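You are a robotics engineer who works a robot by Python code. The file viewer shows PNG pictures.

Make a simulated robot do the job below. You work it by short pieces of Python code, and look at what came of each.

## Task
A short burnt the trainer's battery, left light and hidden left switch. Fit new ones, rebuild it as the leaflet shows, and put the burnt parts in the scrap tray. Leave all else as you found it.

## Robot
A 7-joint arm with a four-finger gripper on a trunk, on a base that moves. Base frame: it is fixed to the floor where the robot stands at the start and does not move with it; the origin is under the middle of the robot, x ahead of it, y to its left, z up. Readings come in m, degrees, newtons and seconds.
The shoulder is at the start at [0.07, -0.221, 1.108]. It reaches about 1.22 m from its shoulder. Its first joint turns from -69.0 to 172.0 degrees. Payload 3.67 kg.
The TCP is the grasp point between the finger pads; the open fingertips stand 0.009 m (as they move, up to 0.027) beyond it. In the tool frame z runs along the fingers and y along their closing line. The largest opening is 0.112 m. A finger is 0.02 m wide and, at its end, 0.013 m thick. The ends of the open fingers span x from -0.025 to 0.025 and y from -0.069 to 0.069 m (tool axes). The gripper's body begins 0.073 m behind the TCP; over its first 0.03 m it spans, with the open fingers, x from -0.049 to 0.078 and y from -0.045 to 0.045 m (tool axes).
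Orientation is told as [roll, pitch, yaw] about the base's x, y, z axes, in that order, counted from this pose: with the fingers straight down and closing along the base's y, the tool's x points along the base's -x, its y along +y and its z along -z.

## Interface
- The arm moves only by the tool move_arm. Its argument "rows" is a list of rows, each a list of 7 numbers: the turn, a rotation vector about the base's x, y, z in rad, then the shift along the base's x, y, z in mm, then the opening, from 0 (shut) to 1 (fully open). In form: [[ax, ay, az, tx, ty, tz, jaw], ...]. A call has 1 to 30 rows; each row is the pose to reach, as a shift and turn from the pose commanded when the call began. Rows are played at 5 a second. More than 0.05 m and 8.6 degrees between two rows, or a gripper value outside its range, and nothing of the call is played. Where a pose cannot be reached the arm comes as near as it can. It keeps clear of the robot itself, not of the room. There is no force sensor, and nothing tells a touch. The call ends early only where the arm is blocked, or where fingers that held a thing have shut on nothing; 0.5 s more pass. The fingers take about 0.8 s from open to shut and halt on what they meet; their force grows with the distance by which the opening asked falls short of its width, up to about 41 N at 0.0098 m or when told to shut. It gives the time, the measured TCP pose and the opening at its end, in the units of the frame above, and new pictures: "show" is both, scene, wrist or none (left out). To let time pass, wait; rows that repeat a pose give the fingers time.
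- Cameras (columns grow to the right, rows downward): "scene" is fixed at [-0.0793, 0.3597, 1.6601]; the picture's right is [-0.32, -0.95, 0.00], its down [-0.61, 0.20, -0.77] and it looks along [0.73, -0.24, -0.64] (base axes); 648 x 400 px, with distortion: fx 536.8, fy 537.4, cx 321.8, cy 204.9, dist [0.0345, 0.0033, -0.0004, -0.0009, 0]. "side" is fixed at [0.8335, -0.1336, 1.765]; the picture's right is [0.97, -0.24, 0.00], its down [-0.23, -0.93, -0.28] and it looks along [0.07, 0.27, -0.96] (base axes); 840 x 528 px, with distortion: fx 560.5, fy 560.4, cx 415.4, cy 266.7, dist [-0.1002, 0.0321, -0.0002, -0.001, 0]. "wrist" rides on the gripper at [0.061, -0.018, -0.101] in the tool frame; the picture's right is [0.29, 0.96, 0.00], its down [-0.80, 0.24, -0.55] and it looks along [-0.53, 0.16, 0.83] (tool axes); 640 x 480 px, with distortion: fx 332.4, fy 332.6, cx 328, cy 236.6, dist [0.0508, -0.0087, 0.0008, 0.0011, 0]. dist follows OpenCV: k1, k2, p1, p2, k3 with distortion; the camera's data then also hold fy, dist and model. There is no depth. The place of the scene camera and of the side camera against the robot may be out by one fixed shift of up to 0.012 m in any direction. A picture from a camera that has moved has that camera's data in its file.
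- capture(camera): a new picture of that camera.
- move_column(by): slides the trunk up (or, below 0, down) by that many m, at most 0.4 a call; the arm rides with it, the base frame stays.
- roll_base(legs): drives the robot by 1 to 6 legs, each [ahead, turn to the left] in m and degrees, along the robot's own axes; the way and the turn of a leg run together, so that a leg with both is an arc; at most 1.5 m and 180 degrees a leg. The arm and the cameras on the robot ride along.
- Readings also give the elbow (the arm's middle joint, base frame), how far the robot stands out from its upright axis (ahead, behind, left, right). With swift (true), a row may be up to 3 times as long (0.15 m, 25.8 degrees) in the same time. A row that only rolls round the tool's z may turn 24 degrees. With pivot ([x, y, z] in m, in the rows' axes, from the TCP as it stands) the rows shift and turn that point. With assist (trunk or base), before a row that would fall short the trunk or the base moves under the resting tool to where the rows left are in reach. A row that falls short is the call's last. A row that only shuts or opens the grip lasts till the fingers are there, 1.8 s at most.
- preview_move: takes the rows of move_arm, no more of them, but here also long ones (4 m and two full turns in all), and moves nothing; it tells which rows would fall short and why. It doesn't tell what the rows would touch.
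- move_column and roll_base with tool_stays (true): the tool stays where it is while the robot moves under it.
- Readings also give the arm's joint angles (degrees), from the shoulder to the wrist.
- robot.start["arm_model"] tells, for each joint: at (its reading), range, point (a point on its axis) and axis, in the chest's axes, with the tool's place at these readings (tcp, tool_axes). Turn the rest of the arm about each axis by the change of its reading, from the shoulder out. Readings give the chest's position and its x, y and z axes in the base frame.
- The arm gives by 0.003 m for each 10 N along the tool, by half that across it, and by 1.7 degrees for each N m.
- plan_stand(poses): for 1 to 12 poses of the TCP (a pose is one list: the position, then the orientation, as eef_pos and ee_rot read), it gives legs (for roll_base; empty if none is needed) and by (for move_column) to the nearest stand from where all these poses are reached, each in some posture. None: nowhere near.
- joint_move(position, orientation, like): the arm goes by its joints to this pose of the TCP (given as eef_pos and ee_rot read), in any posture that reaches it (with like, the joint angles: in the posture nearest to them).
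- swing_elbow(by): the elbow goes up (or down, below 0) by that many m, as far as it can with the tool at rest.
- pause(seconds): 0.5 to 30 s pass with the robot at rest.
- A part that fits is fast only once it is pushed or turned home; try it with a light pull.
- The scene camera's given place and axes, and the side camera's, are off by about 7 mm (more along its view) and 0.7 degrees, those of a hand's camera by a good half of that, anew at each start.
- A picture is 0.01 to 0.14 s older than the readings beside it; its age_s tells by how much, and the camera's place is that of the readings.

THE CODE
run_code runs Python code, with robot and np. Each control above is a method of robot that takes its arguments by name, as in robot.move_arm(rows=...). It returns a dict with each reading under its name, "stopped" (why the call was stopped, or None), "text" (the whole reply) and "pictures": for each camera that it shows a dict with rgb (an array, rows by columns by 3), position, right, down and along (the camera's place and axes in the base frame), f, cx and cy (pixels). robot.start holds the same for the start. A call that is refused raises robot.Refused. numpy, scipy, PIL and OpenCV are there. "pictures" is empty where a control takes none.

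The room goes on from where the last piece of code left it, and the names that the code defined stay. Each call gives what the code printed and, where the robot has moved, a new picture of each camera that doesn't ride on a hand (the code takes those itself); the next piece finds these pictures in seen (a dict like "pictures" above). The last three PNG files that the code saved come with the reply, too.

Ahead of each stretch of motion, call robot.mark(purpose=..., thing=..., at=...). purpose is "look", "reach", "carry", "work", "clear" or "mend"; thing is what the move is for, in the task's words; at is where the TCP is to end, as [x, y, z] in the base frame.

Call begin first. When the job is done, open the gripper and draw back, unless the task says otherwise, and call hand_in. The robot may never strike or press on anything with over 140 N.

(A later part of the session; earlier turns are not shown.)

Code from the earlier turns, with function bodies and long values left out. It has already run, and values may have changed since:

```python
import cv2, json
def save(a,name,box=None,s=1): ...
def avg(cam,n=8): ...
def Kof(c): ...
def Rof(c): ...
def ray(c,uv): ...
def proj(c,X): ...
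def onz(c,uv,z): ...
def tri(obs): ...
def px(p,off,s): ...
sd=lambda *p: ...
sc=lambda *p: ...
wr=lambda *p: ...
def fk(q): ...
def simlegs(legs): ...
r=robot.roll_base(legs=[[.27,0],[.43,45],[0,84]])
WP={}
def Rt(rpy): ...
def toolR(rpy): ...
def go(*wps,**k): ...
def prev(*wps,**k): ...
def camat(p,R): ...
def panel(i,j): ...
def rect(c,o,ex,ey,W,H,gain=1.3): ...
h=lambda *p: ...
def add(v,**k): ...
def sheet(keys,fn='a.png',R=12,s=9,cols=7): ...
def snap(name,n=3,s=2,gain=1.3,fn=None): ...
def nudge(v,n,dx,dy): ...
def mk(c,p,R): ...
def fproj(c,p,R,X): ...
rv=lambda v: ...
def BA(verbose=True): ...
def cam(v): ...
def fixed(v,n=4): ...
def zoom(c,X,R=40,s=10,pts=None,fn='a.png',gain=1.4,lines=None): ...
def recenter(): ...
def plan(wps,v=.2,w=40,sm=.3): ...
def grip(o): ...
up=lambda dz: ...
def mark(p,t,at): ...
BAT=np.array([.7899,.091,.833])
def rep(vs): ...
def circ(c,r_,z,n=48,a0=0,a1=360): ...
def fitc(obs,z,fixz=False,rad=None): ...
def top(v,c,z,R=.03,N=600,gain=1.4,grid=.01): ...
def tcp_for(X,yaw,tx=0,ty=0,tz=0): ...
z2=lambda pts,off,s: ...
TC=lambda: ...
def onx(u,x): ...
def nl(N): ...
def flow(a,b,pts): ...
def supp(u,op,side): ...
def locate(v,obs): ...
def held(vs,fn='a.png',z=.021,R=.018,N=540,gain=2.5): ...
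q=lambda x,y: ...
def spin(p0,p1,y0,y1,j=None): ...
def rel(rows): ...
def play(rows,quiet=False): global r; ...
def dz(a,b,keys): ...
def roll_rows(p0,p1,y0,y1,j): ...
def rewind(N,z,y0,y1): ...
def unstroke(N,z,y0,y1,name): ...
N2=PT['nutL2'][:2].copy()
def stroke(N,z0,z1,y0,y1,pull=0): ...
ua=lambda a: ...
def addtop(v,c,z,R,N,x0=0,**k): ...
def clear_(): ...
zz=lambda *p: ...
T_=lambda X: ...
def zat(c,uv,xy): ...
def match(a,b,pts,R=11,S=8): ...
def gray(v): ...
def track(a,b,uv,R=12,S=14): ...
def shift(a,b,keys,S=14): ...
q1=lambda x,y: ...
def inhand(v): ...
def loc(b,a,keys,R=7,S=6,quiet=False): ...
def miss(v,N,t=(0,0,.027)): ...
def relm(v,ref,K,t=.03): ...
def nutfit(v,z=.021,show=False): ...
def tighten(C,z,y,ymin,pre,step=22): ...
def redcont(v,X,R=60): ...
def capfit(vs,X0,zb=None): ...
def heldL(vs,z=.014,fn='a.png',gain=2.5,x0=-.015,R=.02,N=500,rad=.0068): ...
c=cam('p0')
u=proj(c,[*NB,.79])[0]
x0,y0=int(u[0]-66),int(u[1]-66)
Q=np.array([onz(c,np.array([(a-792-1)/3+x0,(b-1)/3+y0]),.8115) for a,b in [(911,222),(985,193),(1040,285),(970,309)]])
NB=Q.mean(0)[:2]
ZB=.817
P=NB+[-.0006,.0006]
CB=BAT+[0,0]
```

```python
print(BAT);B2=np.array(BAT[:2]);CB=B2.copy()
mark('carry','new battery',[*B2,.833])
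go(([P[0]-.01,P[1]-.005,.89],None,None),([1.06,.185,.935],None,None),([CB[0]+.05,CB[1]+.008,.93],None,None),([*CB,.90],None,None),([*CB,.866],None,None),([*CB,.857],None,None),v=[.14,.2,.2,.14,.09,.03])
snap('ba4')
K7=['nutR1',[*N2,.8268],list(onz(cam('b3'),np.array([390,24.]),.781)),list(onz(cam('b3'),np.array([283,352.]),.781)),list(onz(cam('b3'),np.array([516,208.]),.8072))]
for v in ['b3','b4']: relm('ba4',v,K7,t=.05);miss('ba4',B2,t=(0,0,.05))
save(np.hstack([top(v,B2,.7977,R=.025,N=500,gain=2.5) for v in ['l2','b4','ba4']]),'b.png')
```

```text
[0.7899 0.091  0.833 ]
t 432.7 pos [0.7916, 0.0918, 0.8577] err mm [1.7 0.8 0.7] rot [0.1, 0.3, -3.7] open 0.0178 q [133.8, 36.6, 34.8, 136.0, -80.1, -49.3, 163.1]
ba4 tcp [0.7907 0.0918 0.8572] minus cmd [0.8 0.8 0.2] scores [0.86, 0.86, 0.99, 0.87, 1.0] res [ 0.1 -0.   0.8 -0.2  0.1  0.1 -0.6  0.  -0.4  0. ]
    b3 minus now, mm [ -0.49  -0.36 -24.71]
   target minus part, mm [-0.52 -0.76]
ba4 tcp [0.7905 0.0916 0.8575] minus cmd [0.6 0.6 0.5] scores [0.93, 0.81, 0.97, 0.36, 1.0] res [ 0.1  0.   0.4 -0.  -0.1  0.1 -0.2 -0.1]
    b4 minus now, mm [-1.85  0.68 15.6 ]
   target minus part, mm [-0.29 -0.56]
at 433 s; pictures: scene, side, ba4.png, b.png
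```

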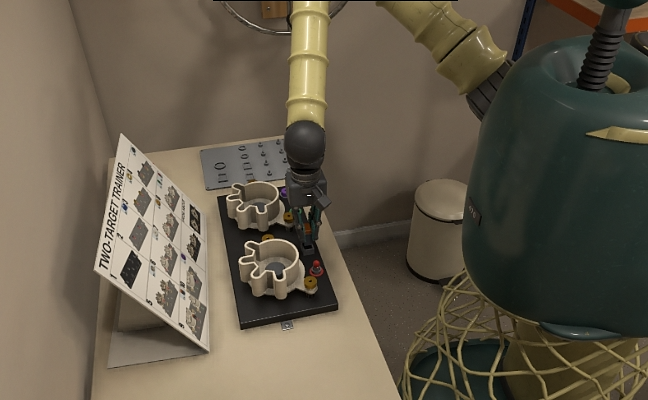

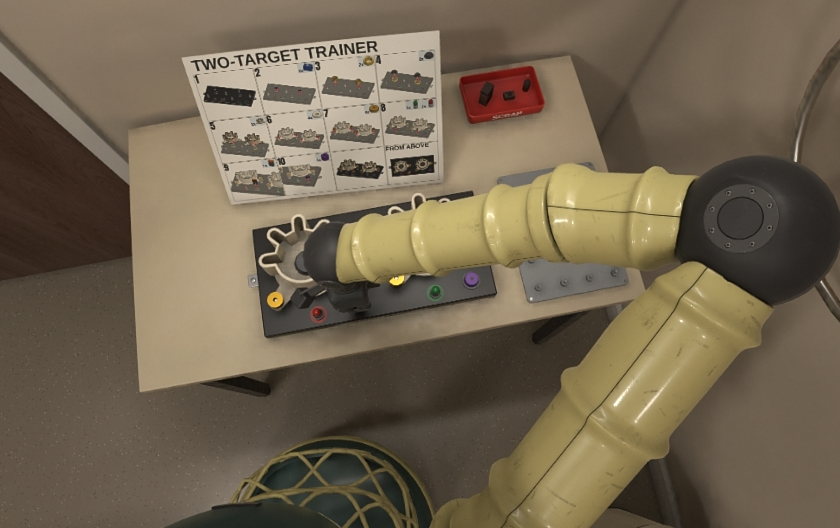

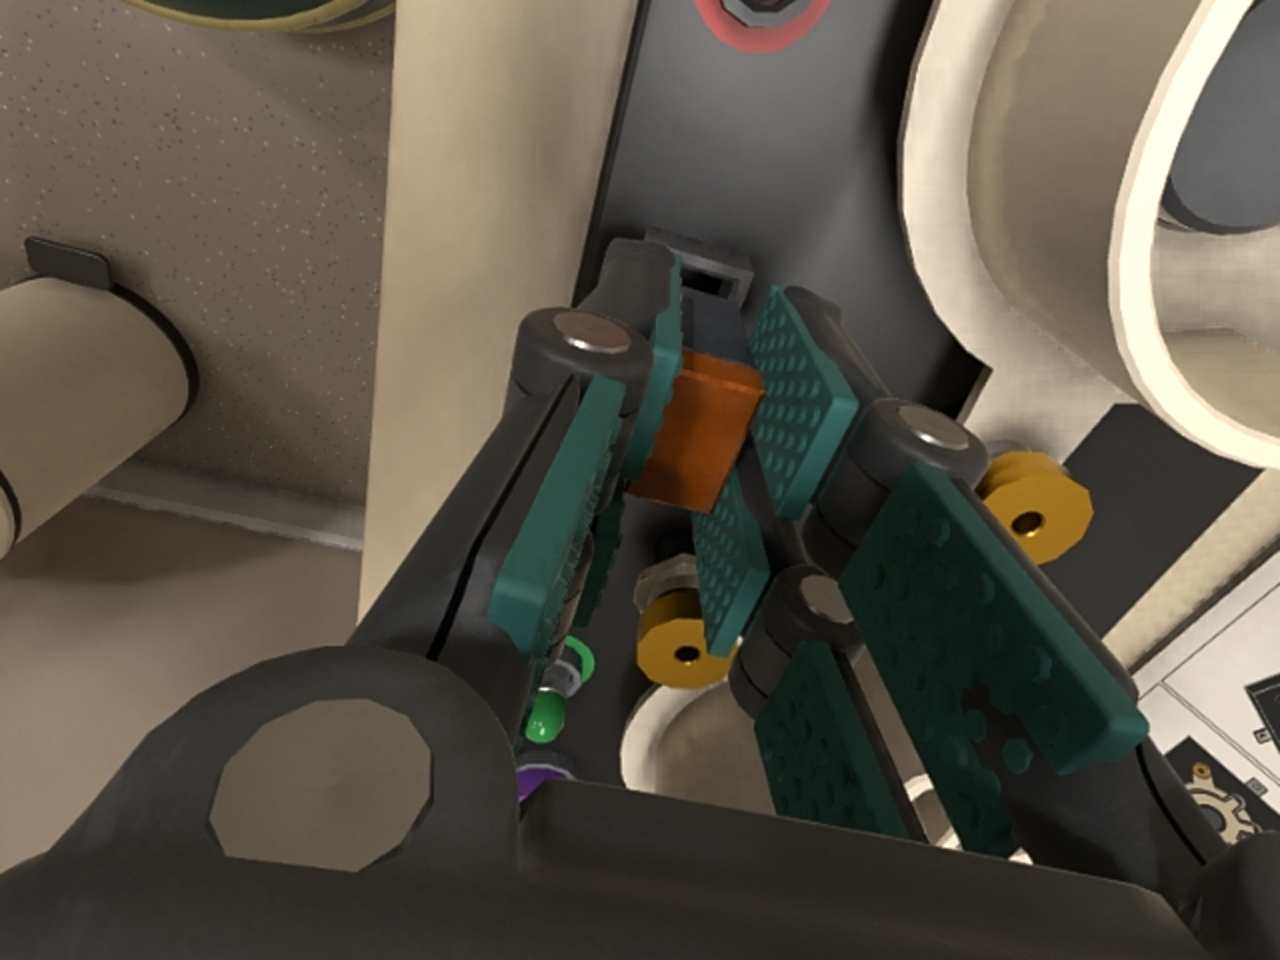

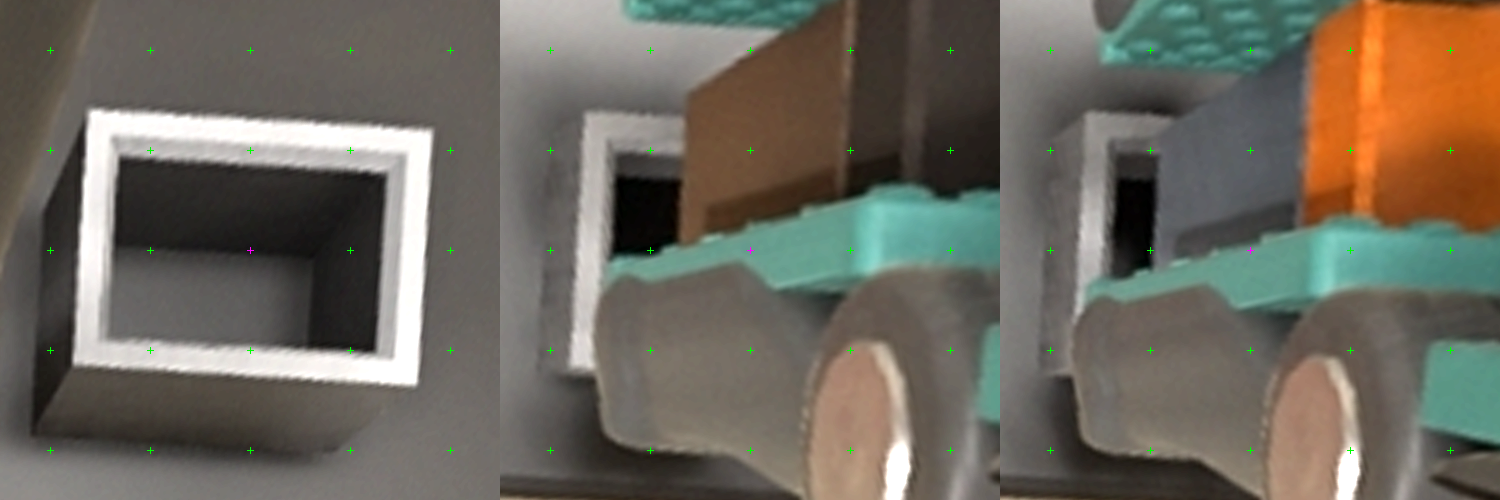

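```python
CB=CB+[-.0004,-.0002]
go(([*CB,.847],None,None),([*CB,.834],None,None),v=[.02,.025])
snap('ba5',s=1,fn='w.png');relm('ba5','b3',K7,t=.05)
held(['b3','ba4','ba5'],z=.006,R=.028,gain=2.5)
```

```text
t 434.4 pos [0.7892, 0.0917, 0.8327] err mm [-0.3  0.9 -1.3] rot [-0.1, -0.1, -3.5] open 0.0178 q [131.4, 35.2, 33.9, 135.8, -83.6, -47.7, 165.7]
ba5 tcp [0.7894 0.0913 0.8331] minus cmd [-0.1  0.5 -0.9] scores [0.99, 0.99, 0.97, 0.99, 1.0] res [-0.3 -0.   0.2 -0.1  0.3 -0.   0.   0.  -0.3  0.1]
    b3 minus now, mm [ 0.49  0.05 -0.6 ]
at 434 s; pictures: scene, side, w.png, a.png
```

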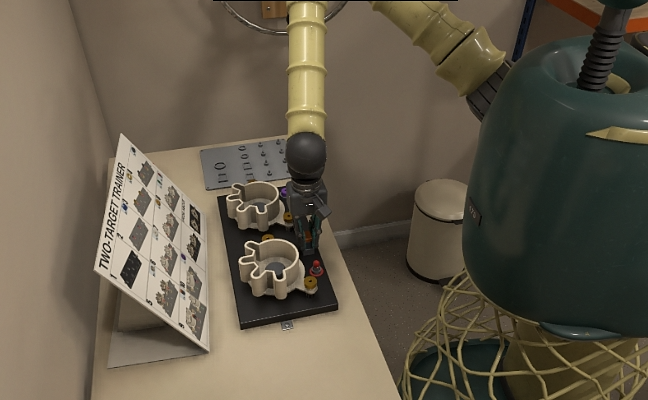

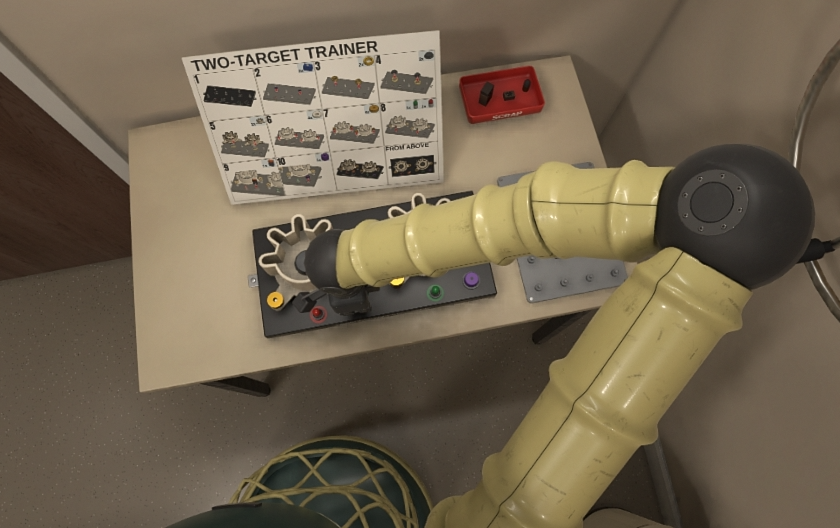

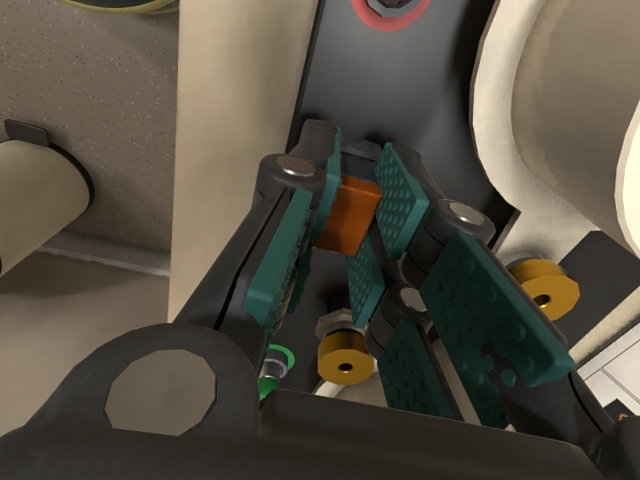

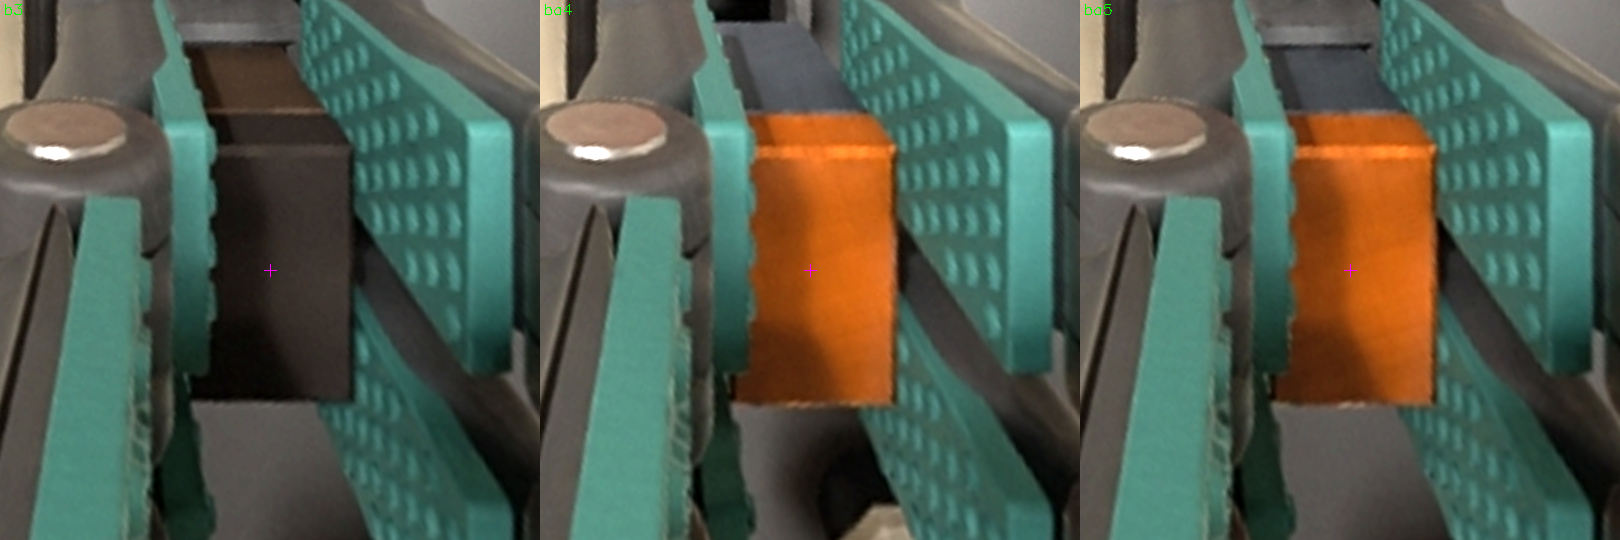

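```python
mark('work','new battery',[*CB,.833])
CB=CB+[.0002,0]
go(([*CB,.8268],None,None),v=[.015]);snap('ba6',s=1,fn='w.png');relm('ba6','b3',K7,t=.05);e=relm('ba6','ba5',K7,t=.05)
zs=.8334-e[2];print('seated z',zs)
go(([*CB,zs+.0017],None,None),v=[.015]);snap('ba7',s=1,fn='w.png');relm('ba7','b3',K7,t=.05);relm('ba7','ba6',K7,t=.05)
held(['ba5','ba6','ba7'],z=.006,R=.028,gain=2.5)
```

```text
t 435.4 pos [0.7901, 0.0921, 0.8325] err mm [0.4 1.3 5.7] rot [0.2, 0.3, -3.5] open 0.0178 q [131.3, 35.3, 33.7, 135.8, -83.9, -47.4, 165.7]
ba6 tcp [0.7899 0.0914 0.8321] minus cmd [0.2 0.6 5.3] scores [0.99, 0.99, 0.99, 0.99, 1.0] res [-0.1  0.1  0.1  0.   0.3 -0.   0.2 -0.  -0.8 -0. ]
    b3 minus now, mm [ 0.21 -0.05  0.34]
ba6 tcp [0.7901 0.0913 0.8321] minus cmd [0.4 0.5 5.3] scores [0.99, 0.99, 0.96, 0.99, 1.0] res [-0.1 -0.1  0.3 -0.  -0.2  0.3 -0.2 -0.2  0.1 -0. ]
    ba5 minus now, mm [-0.41 -0.03  0.93]
seated z 0.8324705436420267
t 436.3 pos [0.7902, 0.0921, 0.8325] err mm [ 0.5  1.3 -1.7] rot [0.1, 0.4, -3.5] open 0.0178 q [131.5, 35.3, 33.6, 135.8, -83.7, -47.3, 165.6]
ba7 tcp [0.7901 0.0913 0.8321] minus cmd [ 0.4  0.5 -2. ] scores [0.99, 0.98, 1.0, 0.99, 1.0] res [-0.2 -0.   0.5  0.   0.1  0.1  0.  -0.  -0.5 -0.1]
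    b3 minus now, mm [ 0.08 -0.    0.35]
ba7 tcp [0.7901 0.0914 0.8321] minus cmd [ 0.4  0.6 -2. ] scores [1.0, 1.0, 1.0, 1.0, 1.0] res [-0.2  0.  -0.  -0.1  0.   0.1  0.  -0.   0.1  0. ]
    ba6 minus now, mm [ 0.   -0.04  0.02]
at 436 s; pictures: scene, side, w.png, a.png
```

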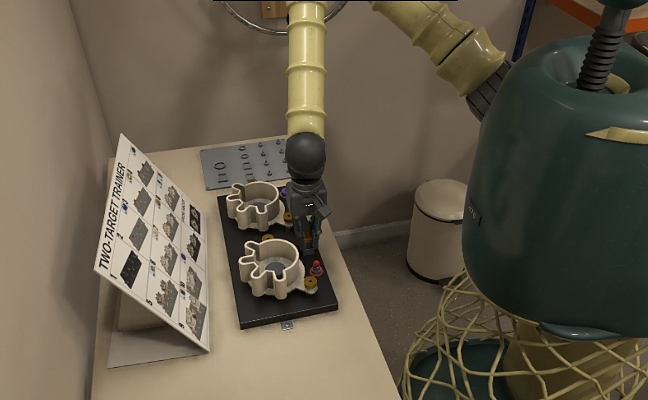

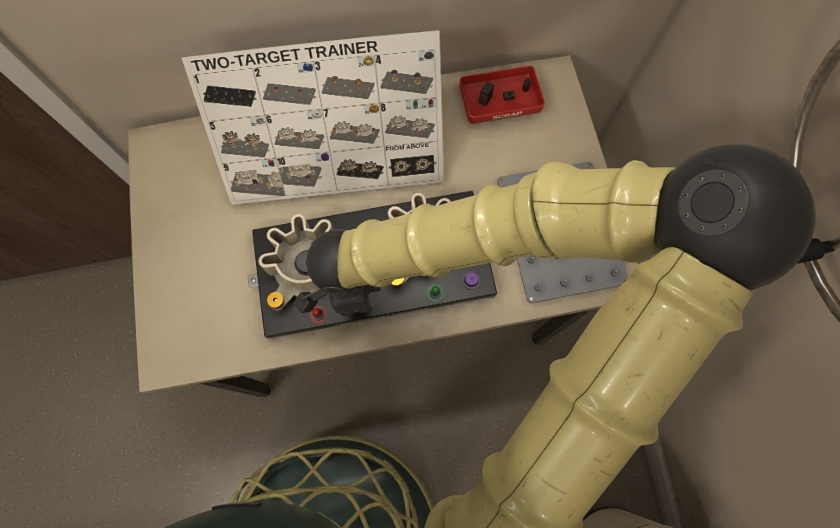

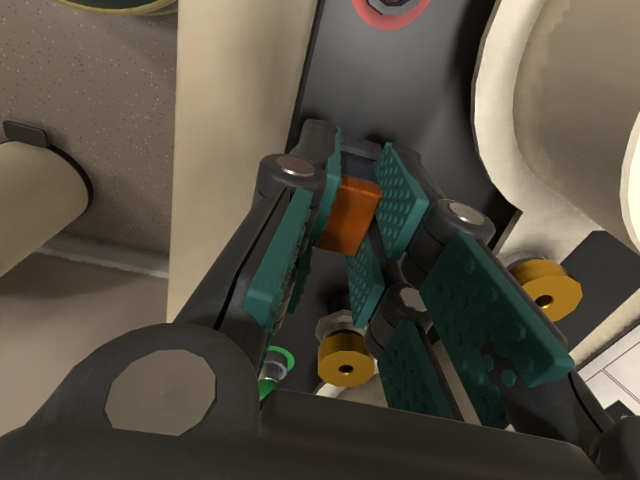

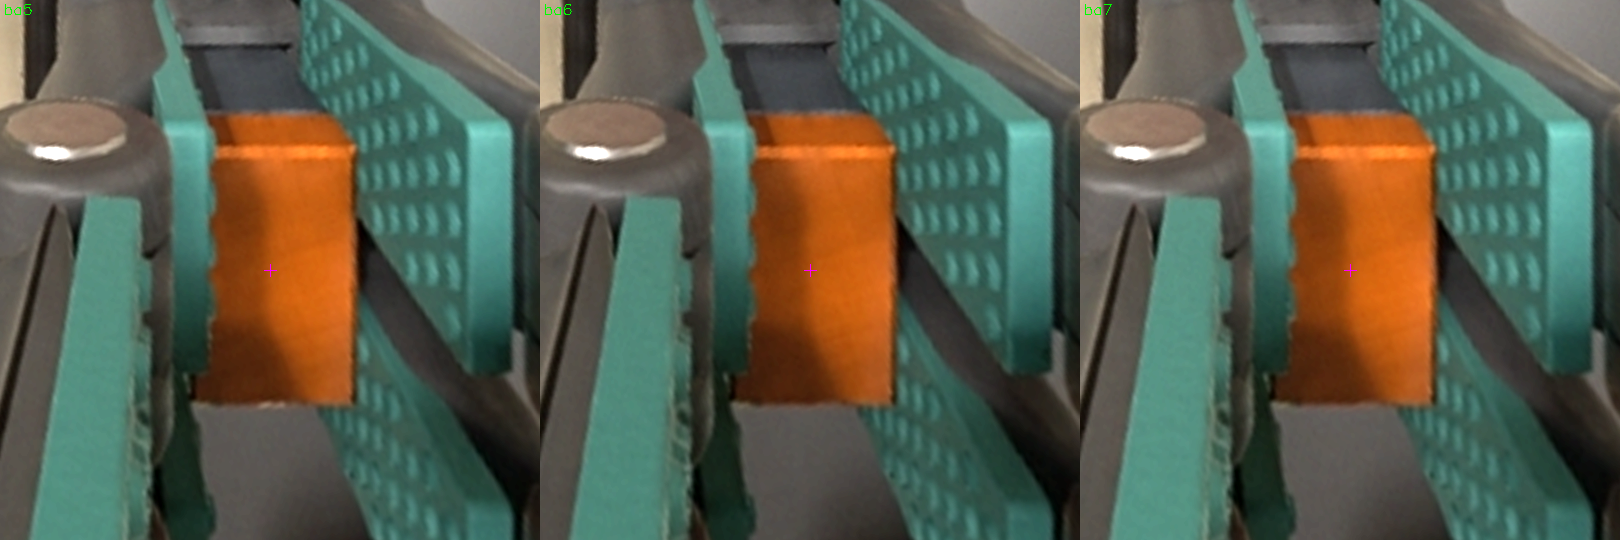

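```python
E=[.84,.06,.975]
mark('clear','new battery',E)
grip(.034)
go(([*CB,.875],None,None),([CB[0]+.01,CB[1]-.006,.92],8,.06),(E,30,.09),v=[.1,.15,.15],w=40)
clear_()
snap('fin',s=2)
sc=robot.capture(camera='scene')['pictures']['scene']['rgb'];sd=robot.capture(camera='side')['pictures']['side']['rgb']
save(cv2.resize(sc[130:345,190:370],None,fx=4,fy=4,interpolation=cv2.INTER_CUBIC),'a.png')
save(cv2.resize(sd[50:350,230:650],None,fx=3,fy=3,interpolation=cv2.INTER_CUBIC),'b.png')
```

```text
t 436.9 pos [0.7907, 0.0924, 0.8347] err mm [1.  1.6 0.5] rot [0.1, 0.4, -3.5] open 0.0335 q [131.7, 35.4, 33.7, 135.8, -83.5, -47.4, 165.4]
t 439.0 pos [0.8386, 0.0616, 0.975] err mm [-1.4  1.6  0. ] rot [0.1, 0.4, 30.0] open 0.0907 q [146.3, 50.3, 39.1, 138.2, -68.1, -65.4, 118.4]
forearm axis to handle 0.352 t 0.19 elbow [ 1.199  -0.1991  1.381 ]
at 439 s; pictures: scene, side, fin.png, a.png, b.png
```

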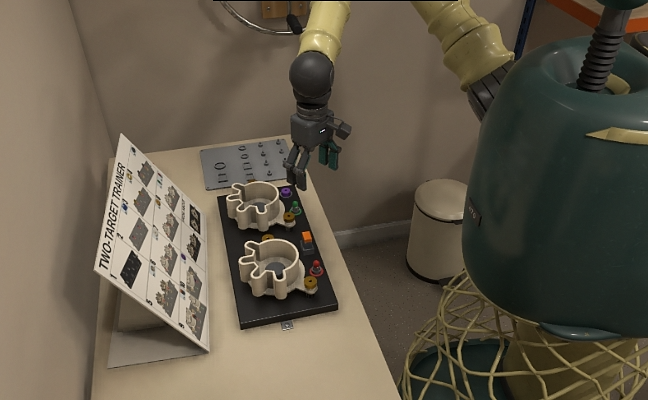

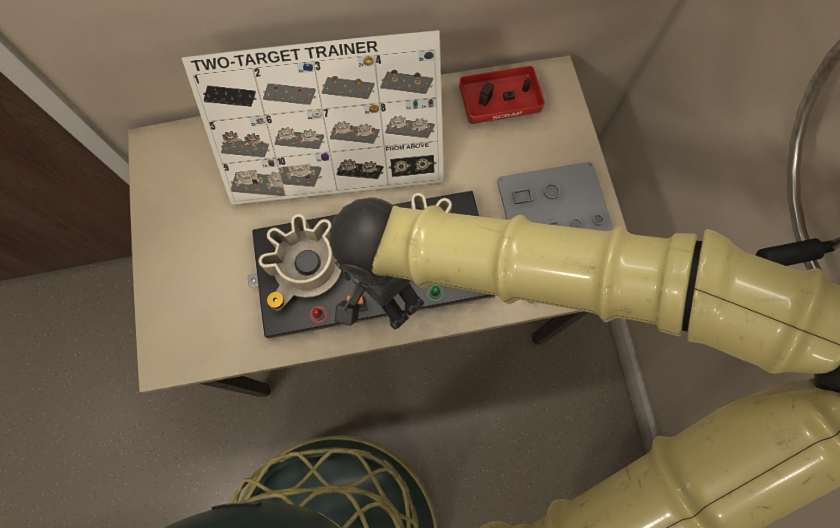

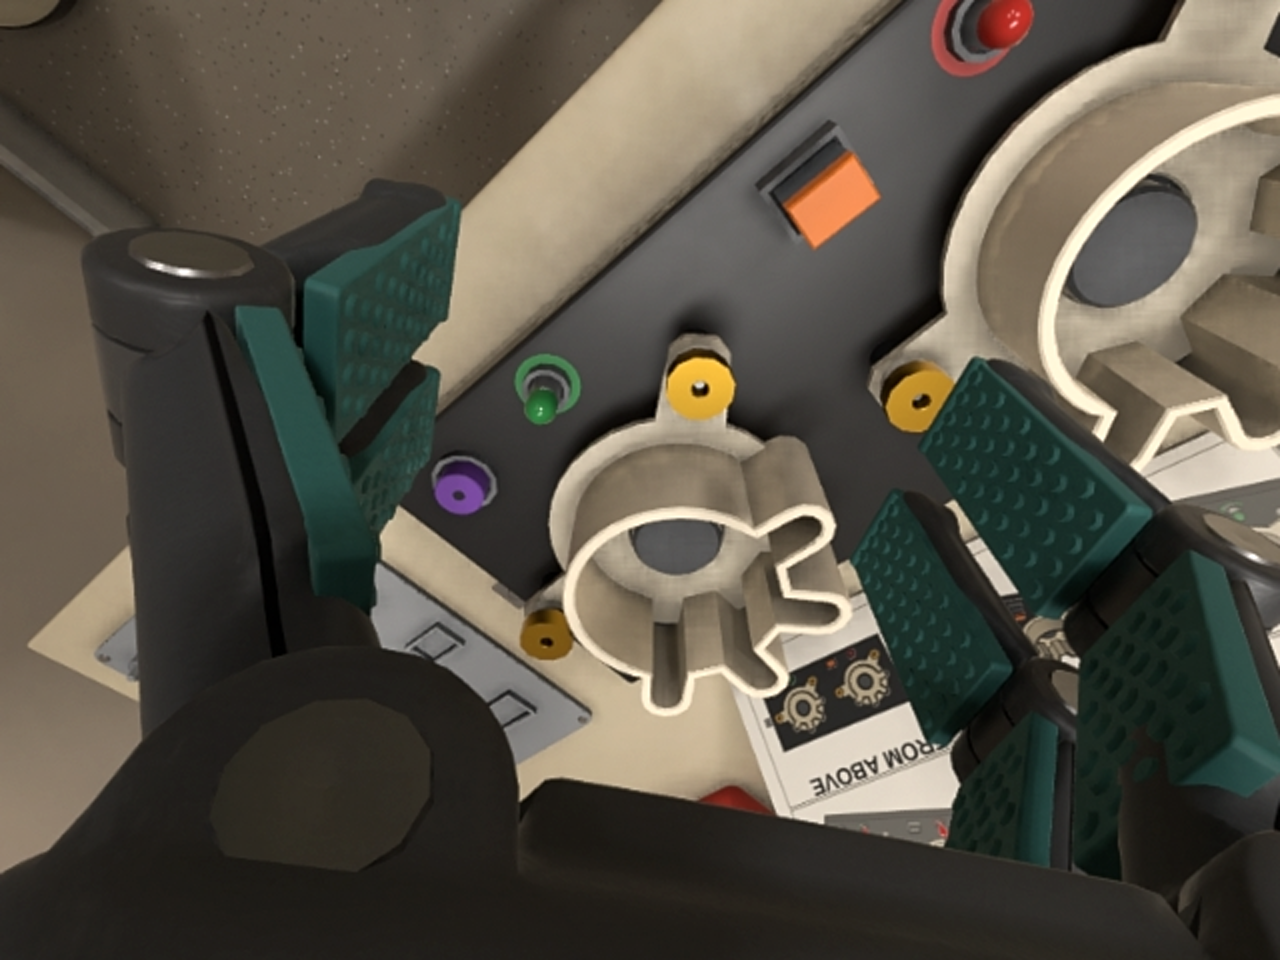

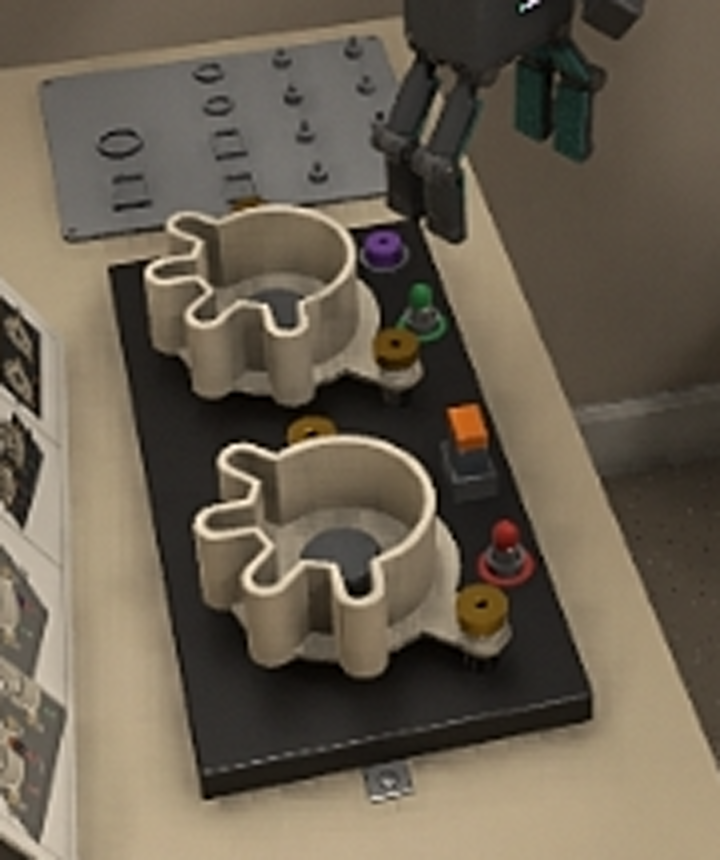

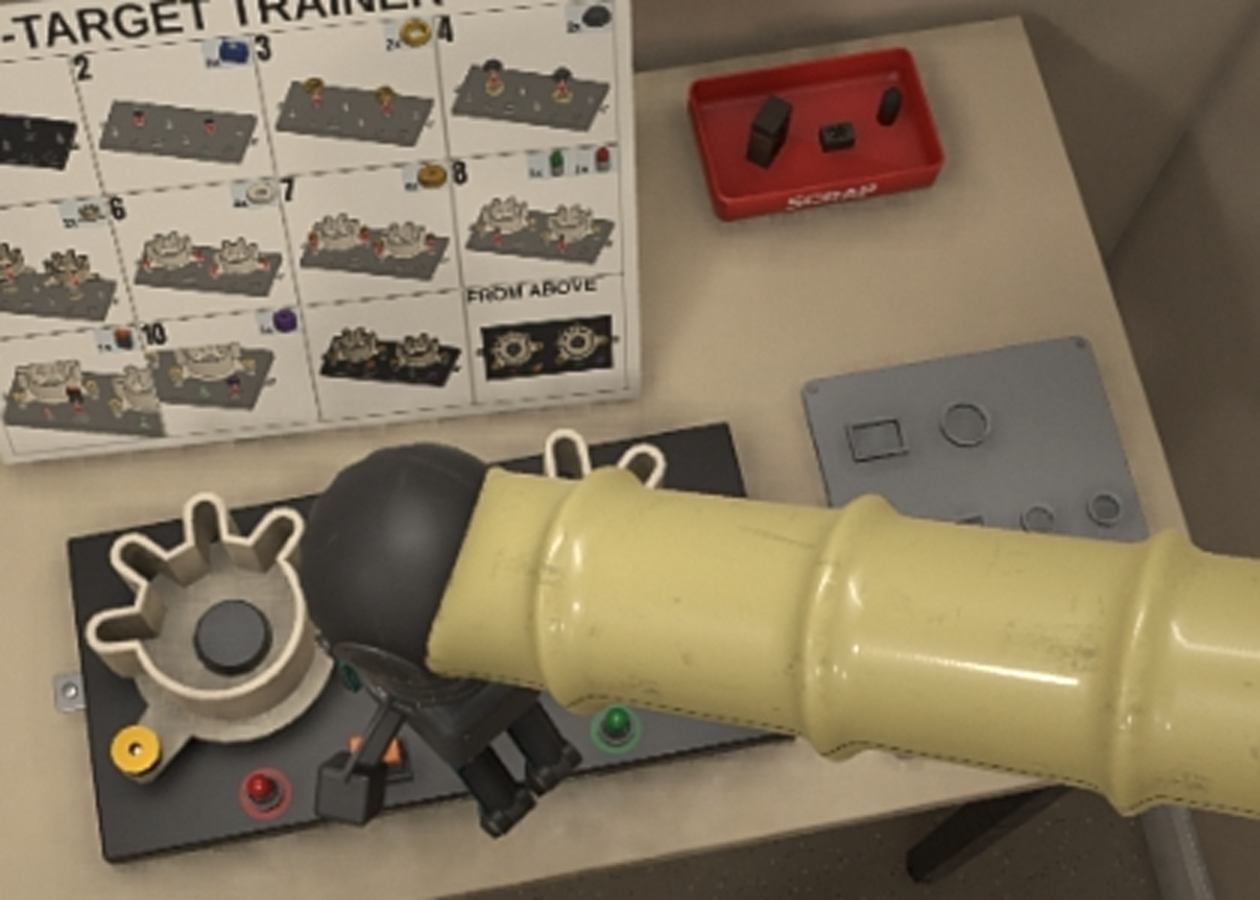

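Request:
hand_in()

```text
Handed in.
```

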